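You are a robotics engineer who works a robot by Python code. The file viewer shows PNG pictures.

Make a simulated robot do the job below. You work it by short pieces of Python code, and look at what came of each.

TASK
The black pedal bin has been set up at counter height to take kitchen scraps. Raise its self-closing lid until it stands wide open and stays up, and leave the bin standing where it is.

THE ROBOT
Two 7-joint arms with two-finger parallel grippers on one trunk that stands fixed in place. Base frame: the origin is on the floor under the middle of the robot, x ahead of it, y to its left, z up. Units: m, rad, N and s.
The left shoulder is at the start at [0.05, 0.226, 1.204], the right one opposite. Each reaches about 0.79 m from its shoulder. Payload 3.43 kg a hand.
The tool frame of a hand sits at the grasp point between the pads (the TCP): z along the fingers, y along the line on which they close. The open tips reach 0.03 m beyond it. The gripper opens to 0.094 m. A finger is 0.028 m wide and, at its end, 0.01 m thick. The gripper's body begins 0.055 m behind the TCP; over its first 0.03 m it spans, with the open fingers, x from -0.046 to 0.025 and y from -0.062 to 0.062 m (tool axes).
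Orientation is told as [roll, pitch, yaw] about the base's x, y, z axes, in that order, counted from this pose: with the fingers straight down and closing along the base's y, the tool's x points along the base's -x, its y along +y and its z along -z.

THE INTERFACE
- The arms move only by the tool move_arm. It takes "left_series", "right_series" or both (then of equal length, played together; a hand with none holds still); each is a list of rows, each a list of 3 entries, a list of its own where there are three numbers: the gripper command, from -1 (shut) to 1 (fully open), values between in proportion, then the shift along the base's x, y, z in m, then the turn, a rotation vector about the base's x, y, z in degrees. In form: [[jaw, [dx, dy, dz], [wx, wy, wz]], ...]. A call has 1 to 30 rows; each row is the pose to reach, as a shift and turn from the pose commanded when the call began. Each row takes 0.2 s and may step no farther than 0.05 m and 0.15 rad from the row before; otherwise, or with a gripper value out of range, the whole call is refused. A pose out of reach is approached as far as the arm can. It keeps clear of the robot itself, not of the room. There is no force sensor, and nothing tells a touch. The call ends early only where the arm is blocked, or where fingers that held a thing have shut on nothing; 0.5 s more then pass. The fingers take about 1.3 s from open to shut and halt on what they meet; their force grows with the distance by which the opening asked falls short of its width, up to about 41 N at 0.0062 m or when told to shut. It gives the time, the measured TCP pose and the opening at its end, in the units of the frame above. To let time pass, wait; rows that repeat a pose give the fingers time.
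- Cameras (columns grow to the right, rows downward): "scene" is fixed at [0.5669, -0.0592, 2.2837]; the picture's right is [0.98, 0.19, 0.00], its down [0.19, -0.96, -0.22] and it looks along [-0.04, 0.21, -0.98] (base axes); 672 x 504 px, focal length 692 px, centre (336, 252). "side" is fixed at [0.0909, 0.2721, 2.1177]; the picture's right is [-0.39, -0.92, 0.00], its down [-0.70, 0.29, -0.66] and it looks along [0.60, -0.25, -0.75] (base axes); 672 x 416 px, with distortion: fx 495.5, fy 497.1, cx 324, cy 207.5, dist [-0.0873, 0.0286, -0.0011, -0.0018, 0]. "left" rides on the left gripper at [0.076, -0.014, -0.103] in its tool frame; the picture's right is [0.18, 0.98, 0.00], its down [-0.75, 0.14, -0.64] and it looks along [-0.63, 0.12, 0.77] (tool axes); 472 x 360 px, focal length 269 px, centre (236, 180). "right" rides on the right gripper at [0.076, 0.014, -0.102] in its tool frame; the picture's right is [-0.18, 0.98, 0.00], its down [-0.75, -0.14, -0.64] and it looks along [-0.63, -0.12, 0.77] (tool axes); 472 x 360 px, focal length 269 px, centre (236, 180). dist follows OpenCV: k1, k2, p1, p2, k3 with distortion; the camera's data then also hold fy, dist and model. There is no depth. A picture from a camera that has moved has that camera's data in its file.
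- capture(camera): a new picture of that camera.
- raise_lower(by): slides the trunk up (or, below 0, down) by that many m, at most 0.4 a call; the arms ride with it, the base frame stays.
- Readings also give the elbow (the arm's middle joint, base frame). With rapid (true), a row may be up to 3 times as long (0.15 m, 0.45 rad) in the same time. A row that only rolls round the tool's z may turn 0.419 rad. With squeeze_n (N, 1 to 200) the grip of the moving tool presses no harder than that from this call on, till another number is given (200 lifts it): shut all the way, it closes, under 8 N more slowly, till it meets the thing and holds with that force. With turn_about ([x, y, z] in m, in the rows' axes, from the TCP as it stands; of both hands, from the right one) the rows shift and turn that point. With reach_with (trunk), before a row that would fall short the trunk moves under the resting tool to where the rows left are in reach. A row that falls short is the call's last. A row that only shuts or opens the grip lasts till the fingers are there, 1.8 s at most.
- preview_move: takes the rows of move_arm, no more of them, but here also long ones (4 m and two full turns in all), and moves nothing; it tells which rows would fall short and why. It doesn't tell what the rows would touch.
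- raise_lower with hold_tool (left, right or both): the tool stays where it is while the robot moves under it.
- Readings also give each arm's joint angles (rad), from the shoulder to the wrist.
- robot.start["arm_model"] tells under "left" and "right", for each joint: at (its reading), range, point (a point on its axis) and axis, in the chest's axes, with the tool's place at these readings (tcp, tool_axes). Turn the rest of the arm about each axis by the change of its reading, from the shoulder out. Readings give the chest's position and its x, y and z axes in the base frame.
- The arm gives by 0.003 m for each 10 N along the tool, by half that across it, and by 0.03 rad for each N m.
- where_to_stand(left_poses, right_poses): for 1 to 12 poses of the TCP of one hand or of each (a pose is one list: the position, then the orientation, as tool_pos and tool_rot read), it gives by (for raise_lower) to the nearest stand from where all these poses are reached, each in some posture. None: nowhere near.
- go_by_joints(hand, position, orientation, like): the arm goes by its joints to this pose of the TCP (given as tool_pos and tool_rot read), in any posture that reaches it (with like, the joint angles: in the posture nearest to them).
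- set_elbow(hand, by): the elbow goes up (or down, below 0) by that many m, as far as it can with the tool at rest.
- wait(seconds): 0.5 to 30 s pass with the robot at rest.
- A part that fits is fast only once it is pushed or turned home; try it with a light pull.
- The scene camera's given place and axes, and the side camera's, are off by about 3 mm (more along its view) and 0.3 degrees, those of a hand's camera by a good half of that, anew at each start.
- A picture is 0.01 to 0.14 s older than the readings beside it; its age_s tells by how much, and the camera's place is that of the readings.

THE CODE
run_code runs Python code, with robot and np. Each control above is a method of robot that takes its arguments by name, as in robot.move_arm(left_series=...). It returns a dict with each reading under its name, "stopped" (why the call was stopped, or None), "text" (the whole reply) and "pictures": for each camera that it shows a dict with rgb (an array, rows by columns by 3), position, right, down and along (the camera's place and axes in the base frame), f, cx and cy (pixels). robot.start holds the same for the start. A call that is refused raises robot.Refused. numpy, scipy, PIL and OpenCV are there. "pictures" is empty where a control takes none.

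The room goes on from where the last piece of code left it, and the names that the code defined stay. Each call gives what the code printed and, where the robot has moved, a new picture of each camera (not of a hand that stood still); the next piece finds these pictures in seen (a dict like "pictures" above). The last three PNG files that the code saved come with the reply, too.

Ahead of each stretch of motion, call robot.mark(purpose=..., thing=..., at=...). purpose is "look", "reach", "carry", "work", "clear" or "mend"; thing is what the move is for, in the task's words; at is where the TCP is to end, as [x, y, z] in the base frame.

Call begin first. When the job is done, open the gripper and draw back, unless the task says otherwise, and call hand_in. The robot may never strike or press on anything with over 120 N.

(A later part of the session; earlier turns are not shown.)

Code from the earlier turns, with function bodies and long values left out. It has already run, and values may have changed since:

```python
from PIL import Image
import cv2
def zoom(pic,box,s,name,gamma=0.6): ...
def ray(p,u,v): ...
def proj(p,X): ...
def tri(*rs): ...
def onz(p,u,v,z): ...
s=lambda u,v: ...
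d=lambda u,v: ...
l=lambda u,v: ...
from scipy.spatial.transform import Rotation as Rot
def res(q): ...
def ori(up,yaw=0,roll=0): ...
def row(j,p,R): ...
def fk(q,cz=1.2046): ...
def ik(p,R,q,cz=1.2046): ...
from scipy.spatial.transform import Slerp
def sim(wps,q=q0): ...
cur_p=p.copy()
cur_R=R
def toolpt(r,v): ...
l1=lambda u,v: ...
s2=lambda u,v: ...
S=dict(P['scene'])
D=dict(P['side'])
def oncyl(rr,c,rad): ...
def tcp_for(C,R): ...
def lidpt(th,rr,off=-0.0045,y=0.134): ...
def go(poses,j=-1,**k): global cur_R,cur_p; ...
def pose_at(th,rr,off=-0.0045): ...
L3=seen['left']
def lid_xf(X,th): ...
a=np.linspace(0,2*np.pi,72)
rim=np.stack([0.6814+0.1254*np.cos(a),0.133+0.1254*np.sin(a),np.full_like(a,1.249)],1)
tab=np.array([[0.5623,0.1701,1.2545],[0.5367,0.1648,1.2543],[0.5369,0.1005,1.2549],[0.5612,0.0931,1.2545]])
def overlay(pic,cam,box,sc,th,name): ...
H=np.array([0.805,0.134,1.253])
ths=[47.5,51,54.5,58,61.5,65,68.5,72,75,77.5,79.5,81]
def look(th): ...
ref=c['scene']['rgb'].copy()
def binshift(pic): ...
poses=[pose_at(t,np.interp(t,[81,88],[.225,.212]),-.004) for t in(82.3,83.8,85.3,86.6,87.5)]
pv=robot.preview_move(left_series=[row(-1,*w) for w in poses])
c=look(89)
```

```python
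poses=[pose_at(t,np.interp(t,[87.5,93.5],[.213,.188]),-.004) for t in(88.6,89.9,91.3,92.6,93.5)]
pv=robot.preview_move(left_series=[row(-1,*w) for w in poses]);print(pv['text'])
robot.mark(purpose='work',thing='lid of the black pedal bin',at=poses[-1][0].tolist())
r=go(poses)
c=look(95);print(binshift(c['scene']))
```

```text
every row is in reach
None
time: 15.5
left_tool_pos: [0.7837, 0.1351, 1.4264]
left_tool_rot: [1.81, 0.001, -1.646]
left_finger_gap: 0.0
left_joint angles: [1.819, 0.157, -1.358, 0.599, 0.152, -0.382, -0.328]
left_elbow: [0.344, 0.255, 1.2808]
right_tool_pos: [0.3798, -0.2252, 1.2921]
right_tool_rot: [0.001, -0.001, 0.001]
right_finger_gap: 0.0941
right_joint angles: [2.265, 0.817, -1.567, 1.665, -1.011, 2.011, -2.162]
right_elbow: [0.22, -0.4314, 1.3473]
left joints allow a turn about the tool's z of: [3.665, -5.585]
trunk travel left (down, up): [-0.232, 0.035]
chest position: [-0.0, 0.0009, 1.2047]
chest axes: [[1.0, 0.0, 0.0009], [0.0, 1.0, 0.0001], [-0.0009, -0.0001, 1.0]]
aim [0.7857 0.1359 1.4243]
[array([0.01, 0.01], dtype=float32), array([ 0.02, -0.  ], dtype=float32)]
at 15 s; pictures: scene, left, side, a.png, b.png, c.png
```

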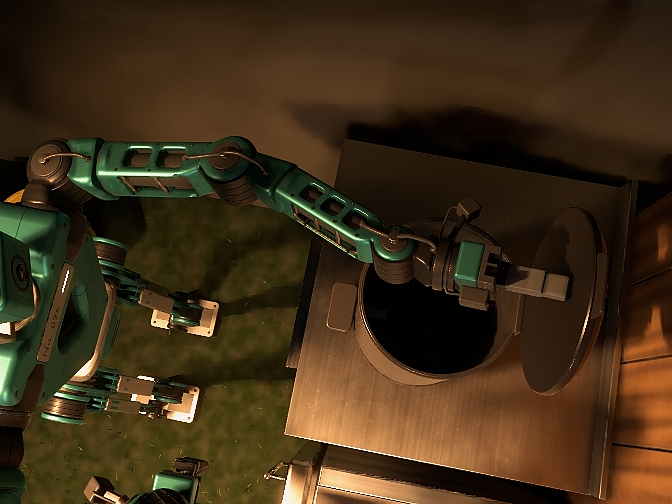

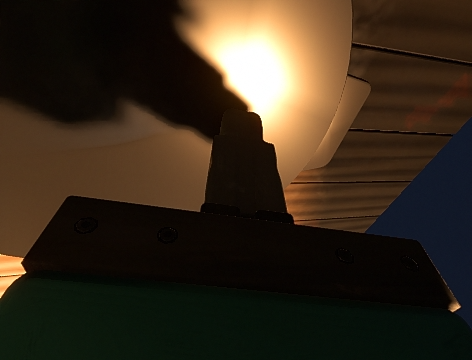

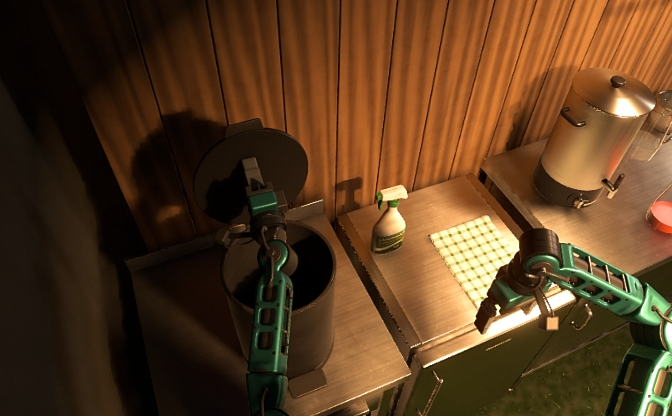

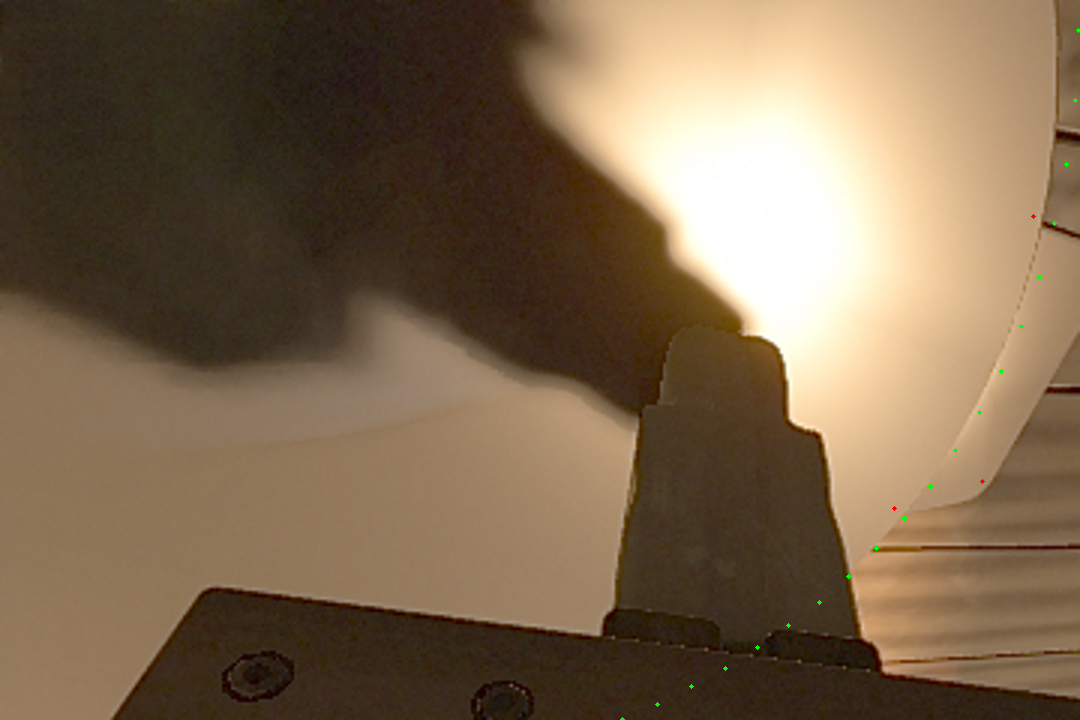

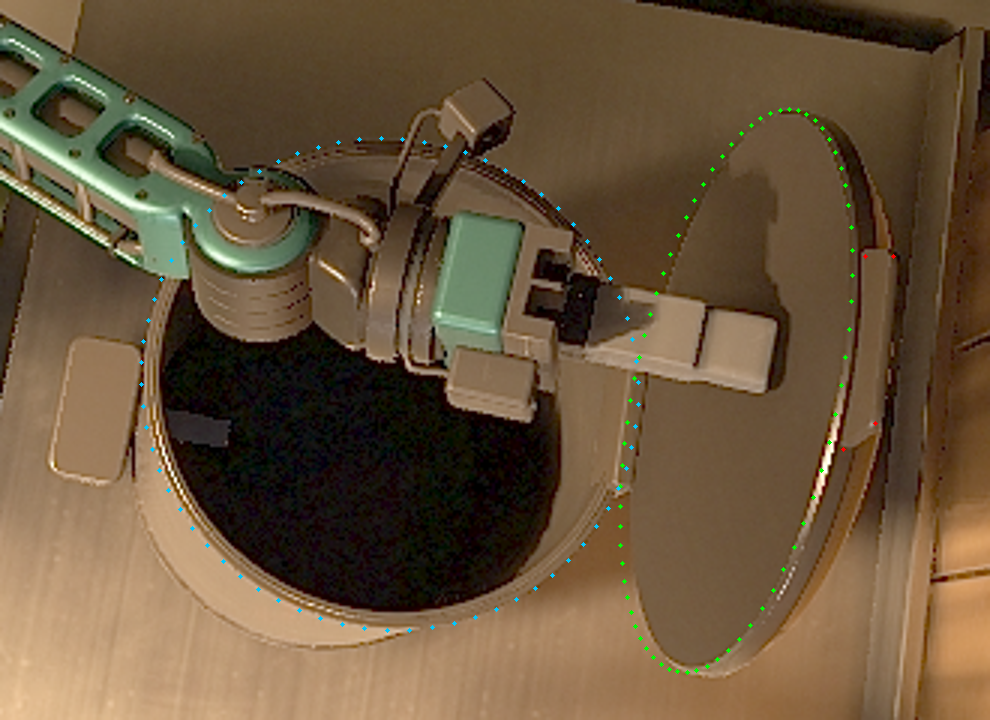

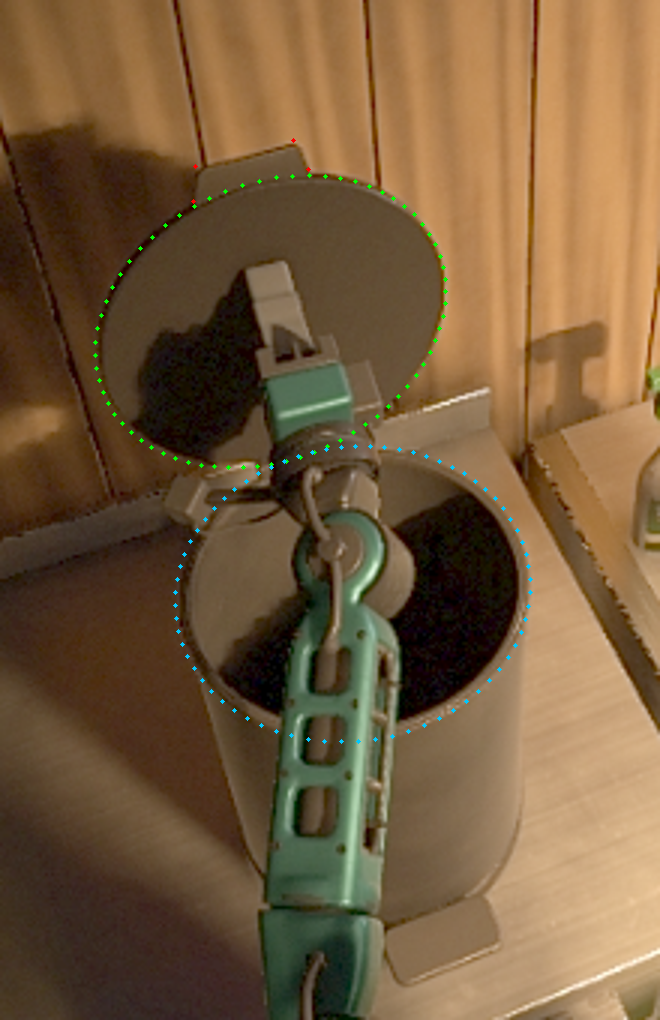

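```python
poses=[pose_at(t,np.interp(t,[93.5,99],[.188,.168]),-.004) for t in(94.5,95.7,97,98.2,99)]
pv=robot.preview_move(left_series=[row(-1,*w) for w in poses]);print(pv['text'])
robot.mark(purpose='work',thing='lid of the black pedal bin',at=poses[-1][0].tolist())
r=go(poses)
c=look(101);print(binshift(c['scene']))
```

```text
every row is in reach
None
time: 16.8
left_tool_pos: [0.7974, 0.1339, 1.4111]
left_tool_rot: [1.801, 0.007, -1.646]
left_finger_gap: 0.0
left_joint angles: [1.805, 0.079, -1.356, 0.436, 0.127, -0.29, -0.323]
left_elbow: [0.3463, 0.2284, 1.2782]
right_tool_pos: [0.3783, -0.2247, 1.2928]
right_tool_rot: [0.001, -0.001, 0.001]
right_finger_gap: 0.0941
right_joint angles: [2.265, 0.817, -1.567, 1.665, -1.011, 2.011, -2.162]
right_elbow: [0.22, -0.4314, 1.3473]
left joints allow a turn about the tool's z of: [3.665, -6.283]
trunk travel left (down, up): [-0.232, 0.035]
chest position: [-0.0014, 0.0001, 1.2053]
chest axes: [[1.0, 0.0, 0.0021], [0.0, 1.0, 0.0], [-0.0021, 0.0, 1.0]]
aim [0.8002 0.1359 1.4034]
[array([ 0.74, -0.7 ], dtype=float32), array([5.59, 0.77], dtype=float32)]
at 17 s; pictures: scene, left, side, a.png, b.png, c.png
```

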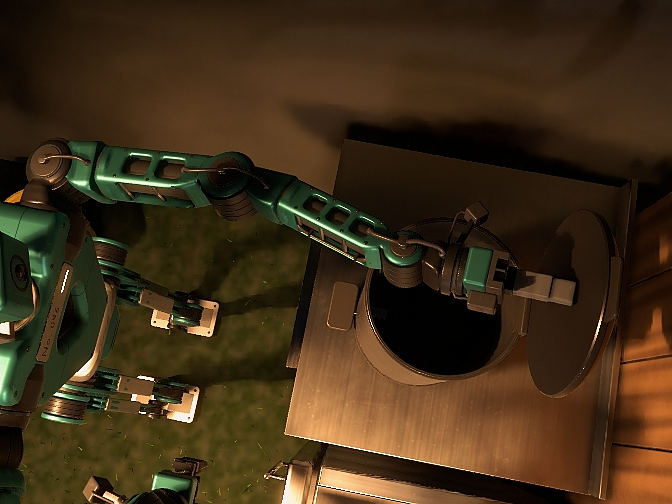

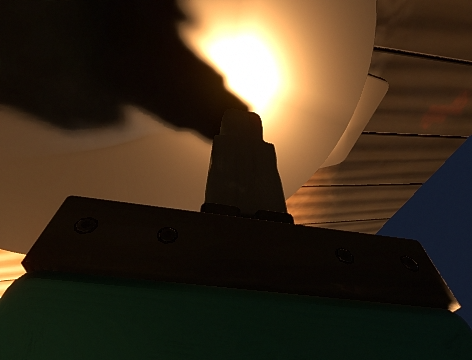

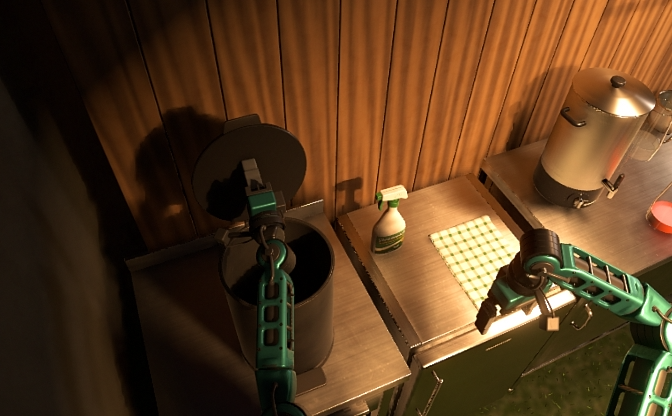

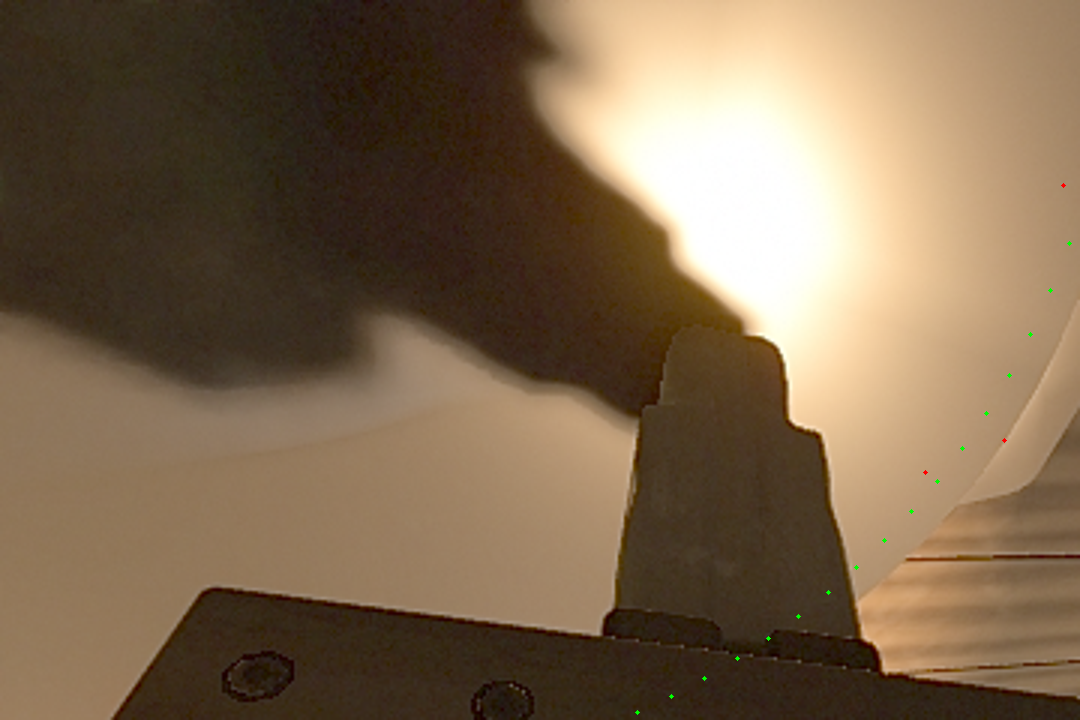

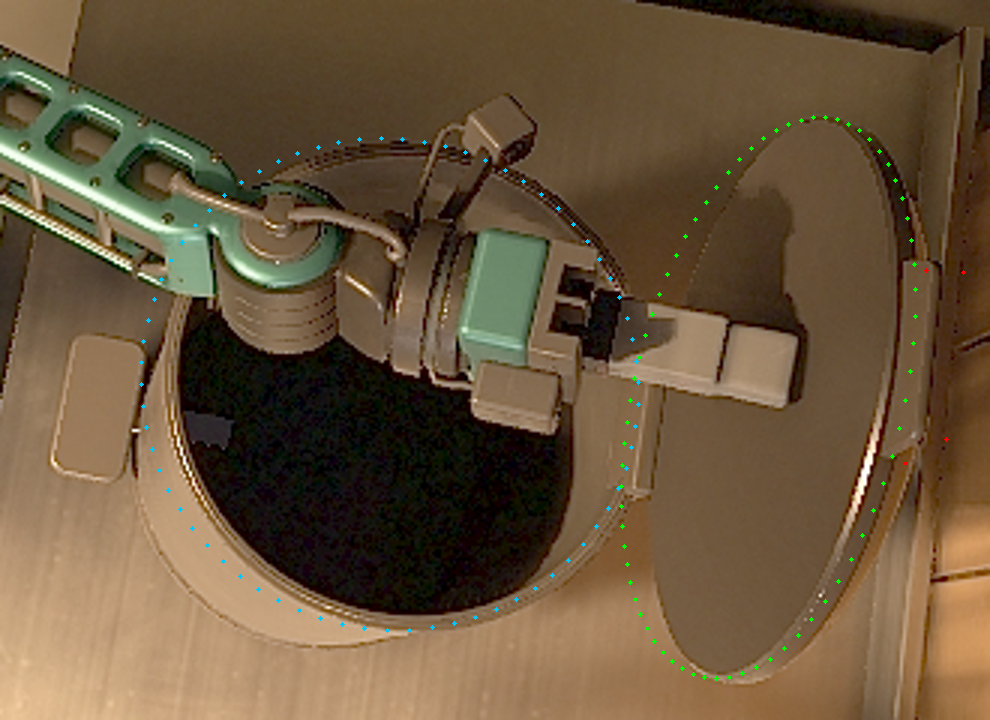

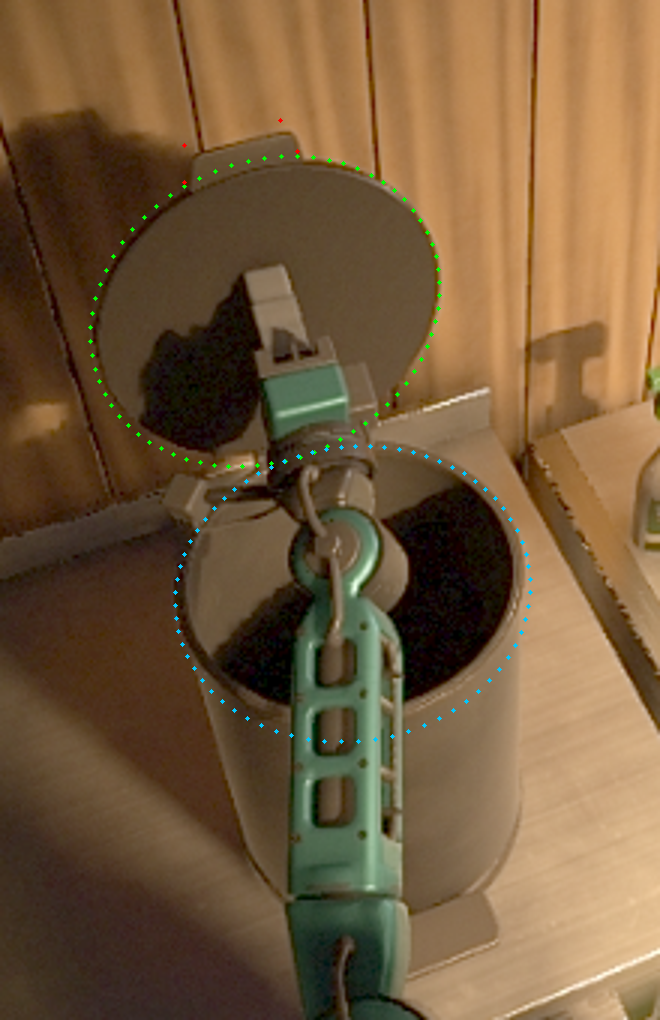

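```python
xs=[.798,.795,.792,.789,.786,.783,.780,.776,.769,.760,.752]
zs=np.interp(-np.array(xs),[-.8002,-.786,-.752],[1.4034,1.412,1.412])
poses=[(np.array([x,0.1355,z]),cur_R) for x,z in zip(xs,zs)]
robot.mark(purpose='clear',thing='lid of the black pedal bin',at=poses[-1][0].tolist())
r=go(poses)
c=look(95);print(binshift(c['scene']))
```

```text
None
time: 19.4
left_tool_pos: [0.7505, 0.1364, 1.4128]
left_tool_rot: [1.784, 0.002, -1.644]
left_finger_gap: 0.0
left_joint angles: [1.796, 0.33, -1.379, 0.97, 0.157, -0.585, -0.293]
left_elbow: [0.3359, 0.305, 1.2744]
right_tool_pos: [0.3807, -0.2251, 1.2922]
right_tool_rot: [0.001, 0.001, 0.001]
right_finger_gap: 0.0941
right_joint angles: [2.265, 0.817, -1.567, 1.667, -1.011, 2.009, -2.162]
right_elbow: [0.22, -0.4314, 1.3473]
left joints allow a turn about the tool's z of: [3.665, -4.887]
trunk travel left (down, up): [-0.232, 0.035]
chest position: [-0.0001, -0.0002, 1.205]
chest axes: [[1.0, 0.0, 0.0001], [0.0, 1.0, -0.0002], [-0.0001, 0.0002, 1.0]]
aim [0.752  0.1355 1.412 ]
[array([ 0.74, -3.76], dtype=float32), array([ 0.76, -2.19], dtype=float32)]
at 19 s; pictures: scene, left, side, a.png, b.png, c.png
```

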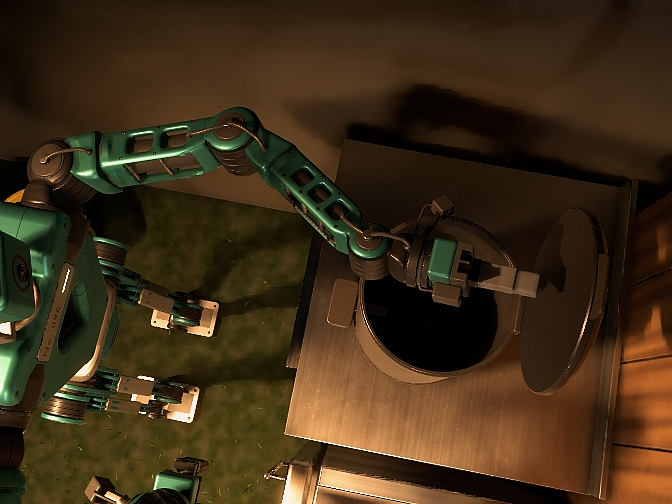

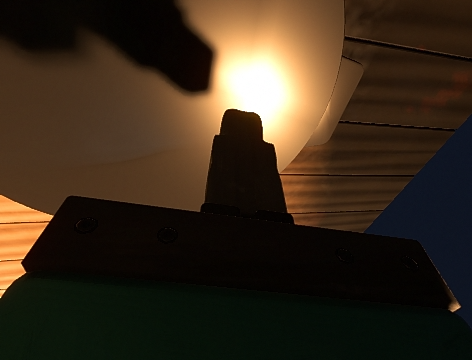

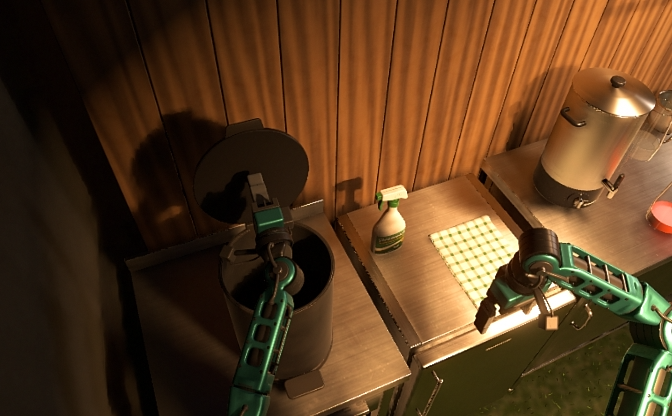

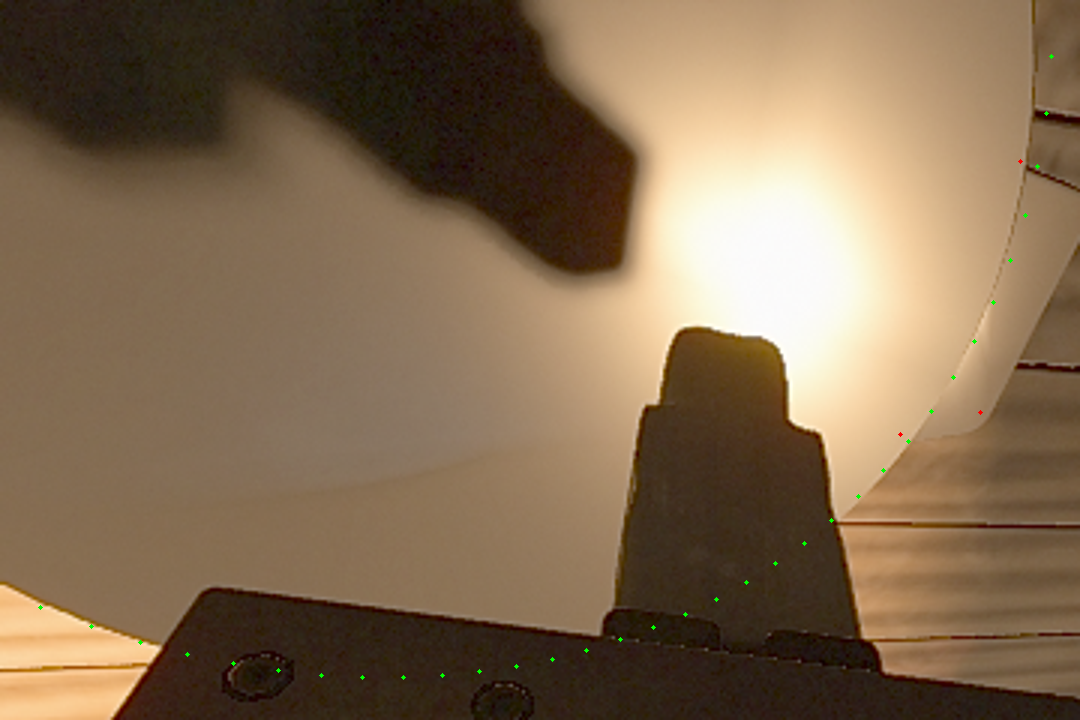

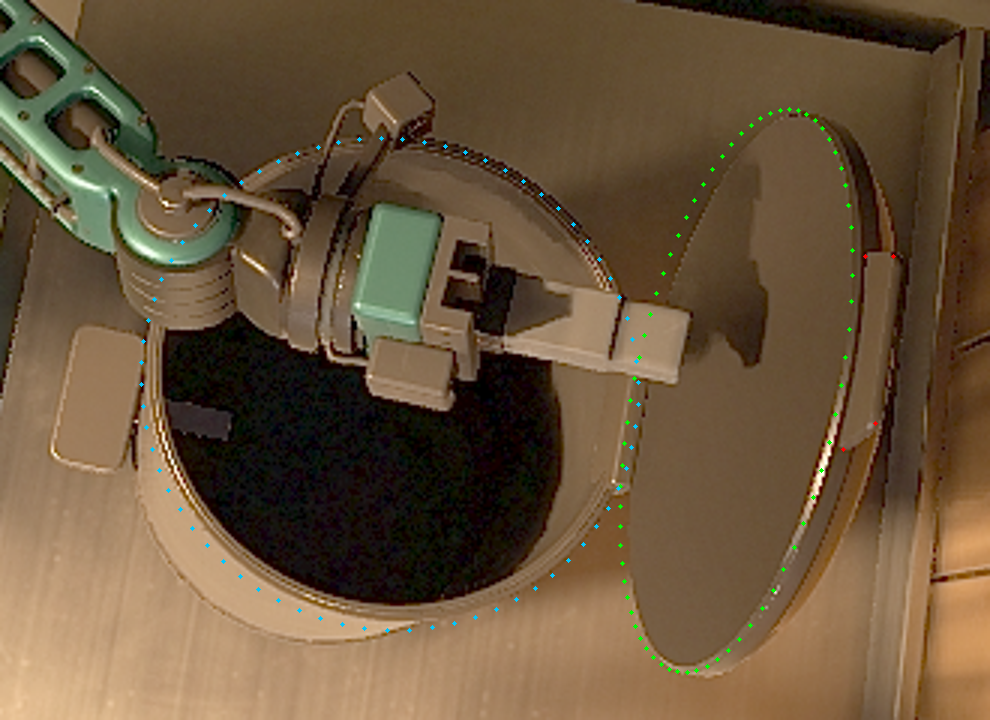

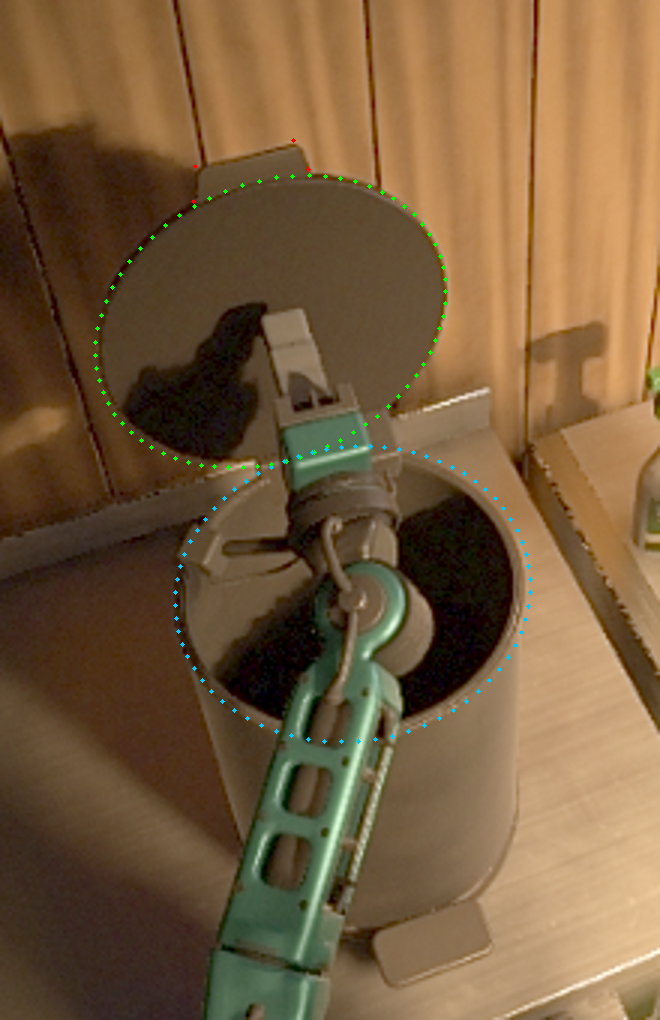

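```python
before=c['scene']['rgb'].copy()
pe=np.array([0.50,0.11,1.41]);Re=ori(10,-14,-90);sl=Slerp([0,1],Rot.concatenate([cur_R,Re]))
ts=np.linspace(0,1,11)[1:];ts=ts*ts*(3-2*ts)
poses=[(cur_p+(pe-cur_p)*t,sl(t)) for t in ts]
print(robot.preview_move(left_series=[row(1,*w) for w in poses])['text'])
robot.mark(purpose='clear',thing='lid of the black pedal bin',at=pe.tolist())
r=go(poses,j=1)
c=look(95);print(binshift(c['scene']))
A=cv2.cvtColor(before,cv2.COLOR_RGB2GRAY).astype(np.float32)[250:370,575:612];B=cv2.cvtColor(c['scene']['rgb'],cv2.COLOR_RGB2GRAY).astype(np.float32)[250:370,575:612]
print('lid drift px',cv2.findTransformECC(A,B,np.eye(2,3,dtype=np.float32),cv2.MOTION_TRANSLATION))
```

```text
every row is in reach
None
time: 21.7
left_tool_pos: [0.4994, 0.1099, 1.4102]
left_tool_rot: [1.746, 0.001, -1.814]
left_finger_gap: 0.0943
left_joint angles: [1.871, 0.789, -1.264, 2.126, 0.414, -1.168, -0.267]
left_elbow: [0.2641, 0.427, 1.2771]
right_tool_pos: [0.3807, -0.2253, 1.2921]
right_tool_rot: [0.001, 0.001, 0.001]
right_finger_gap: 0.0941
right_joint angles: [2.265, 0.817, -1.567, 1.667, -1.011, 2.011, -2.162]
right_elbow: [0.22, -0.4314, 1.3473]
left joints allow a turn about the tool's z of: [3.84, -4.538]
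trunk travel left (down, up): [-0.232, 0.035]
chest position: [-0.0, -0.0004, 1.205]
chest axes: [[1.0, 0.0, 0.0], [0.0, 1.0, 0.0], [0.0, 0.0, 1.0]]
aim [0.5  0.11 1.41]
Traceback (most recent call last):
  File "code19", line 9, in <module>
    c=look(95);print(binshift(c['scene']))
                     ~~~~~~~~^^^^^^^^^^^^
  File "code15", line 7, in binshift
    w=np.eye(2,3,dtype=np.float32);cc,w=cv2.findTransformECC(A,B,w,cv2.MOTION_TRANSLATION);out.append(w[:,2].round(2))
                                        ~~~~~~~~~~~~~~~~~~~~^^^^^^^^^^^^^^^^^^^^^^^^^^^^^^
cv2.error: OpenCV(4.12.0) /io/opencv/modules/video/src/ecc.cpp:589: error: (-7:Iterations do not converge) The algorithm stopped before its convergence. The correlation is going to be minimized. Images may be uncorrelated or non-overlapped in function 'findTransformECC'
at 22 s; pictures: scene, left, side, a.png, b.png, c.png
```

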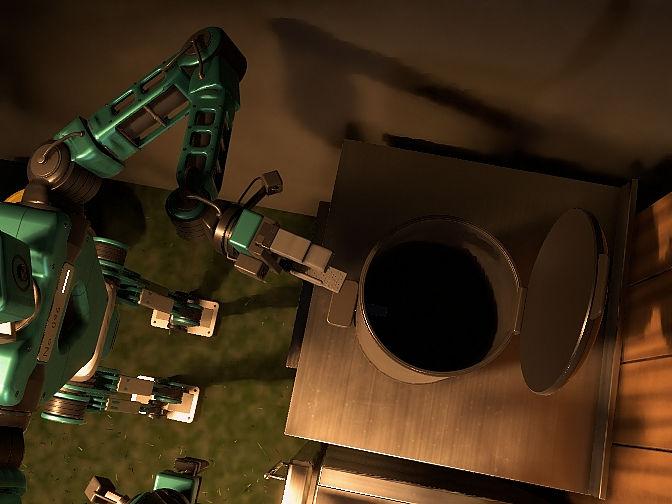

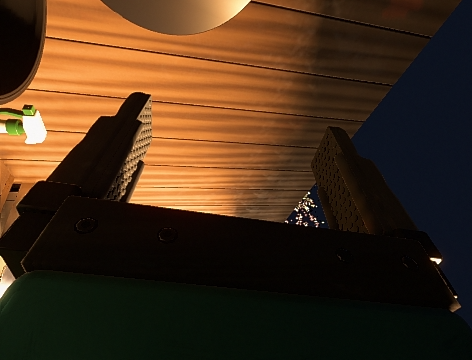

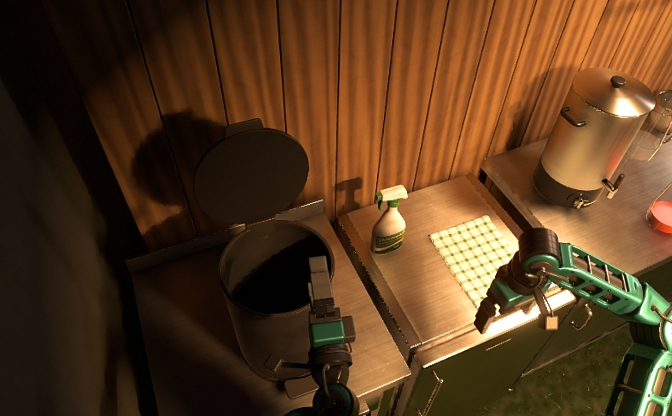

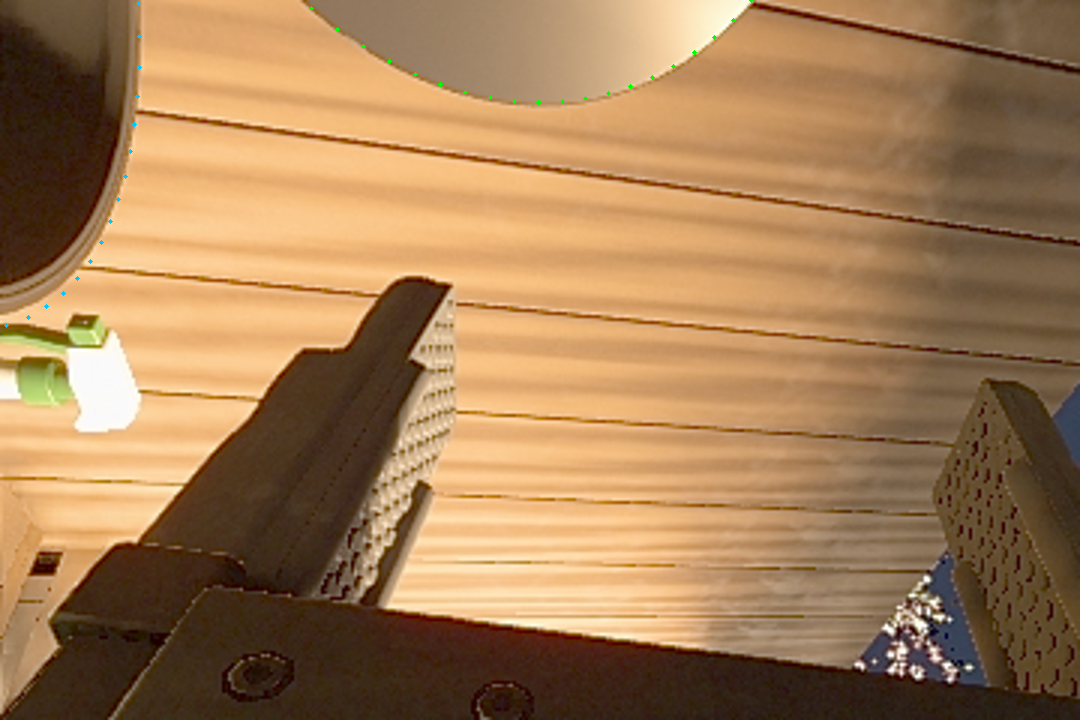

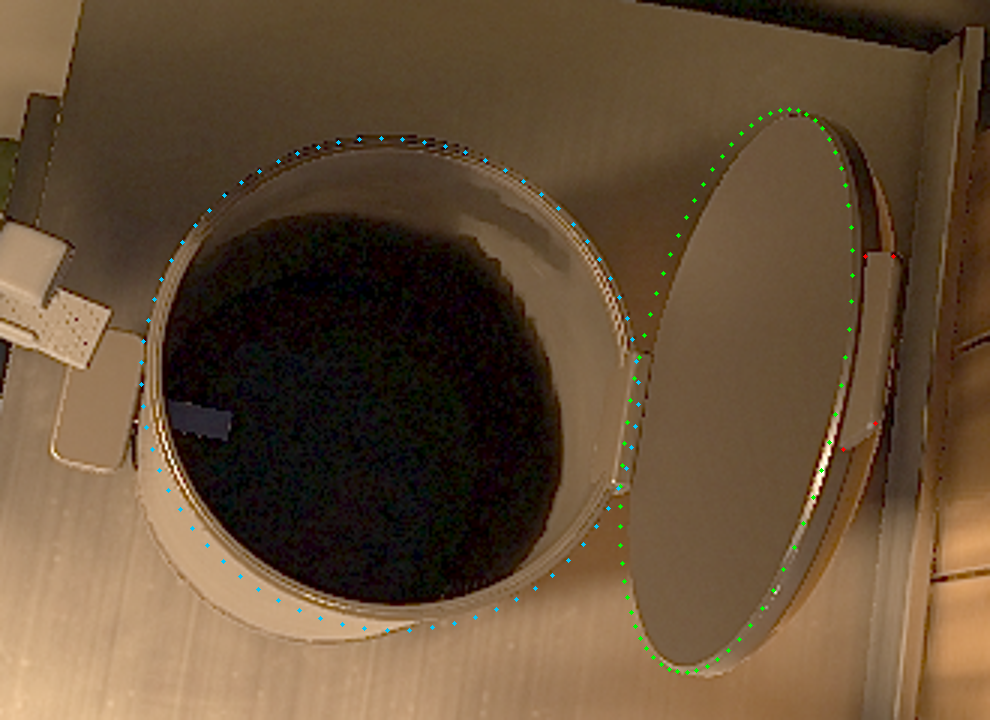

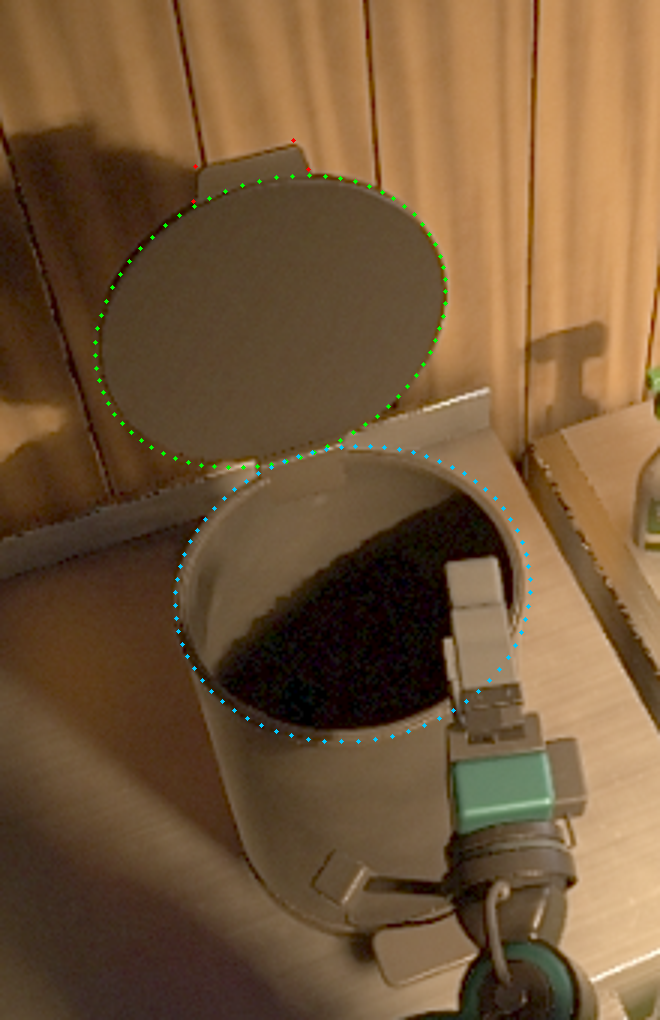

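```python
robot.wait(seconds=3)
now=robot.capture(camera='scene')['pictures']['scene']['rgb']
for n,(x0,y0,x1,y1) in dict(lid=(575,250,612,370),bin=(362,335,470,392)).items():
    A=cv2.cvtColor(before,cv2.COLOR_RGB2GRAY).astype(np.float32)[y0:y1,x0:x1];B=cv2.cvtColor(now,cv2.COLOR_RGB2GRAY).astype(np.float32)[y0:y1,x0:x1]
    cc,w=cv2.findTransformECC(A,B,np.eye(2,3,dtype=np.float32),cv2.MOTION_TRANSLATION);print(n,round(cc,3),w[:,2])
Image.fromarray(now).save('a.png')
```

```text
lid 1.0 [ 0.02630654 -0.0259301 ]
bin 1.0 [-0.01667805  0.00211169]
at 25 s; pictures: scene, side, a.png
```

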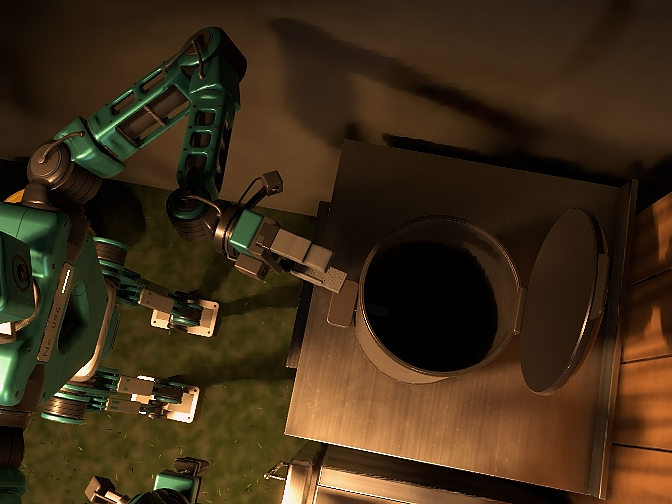

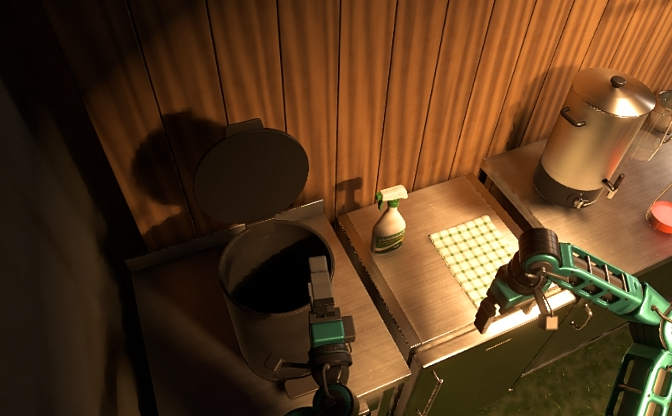

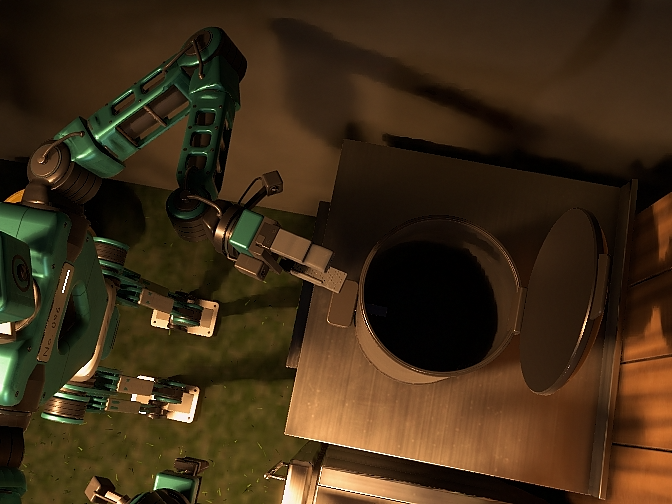

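Request:
hand_in()

```text
Handed in.
```

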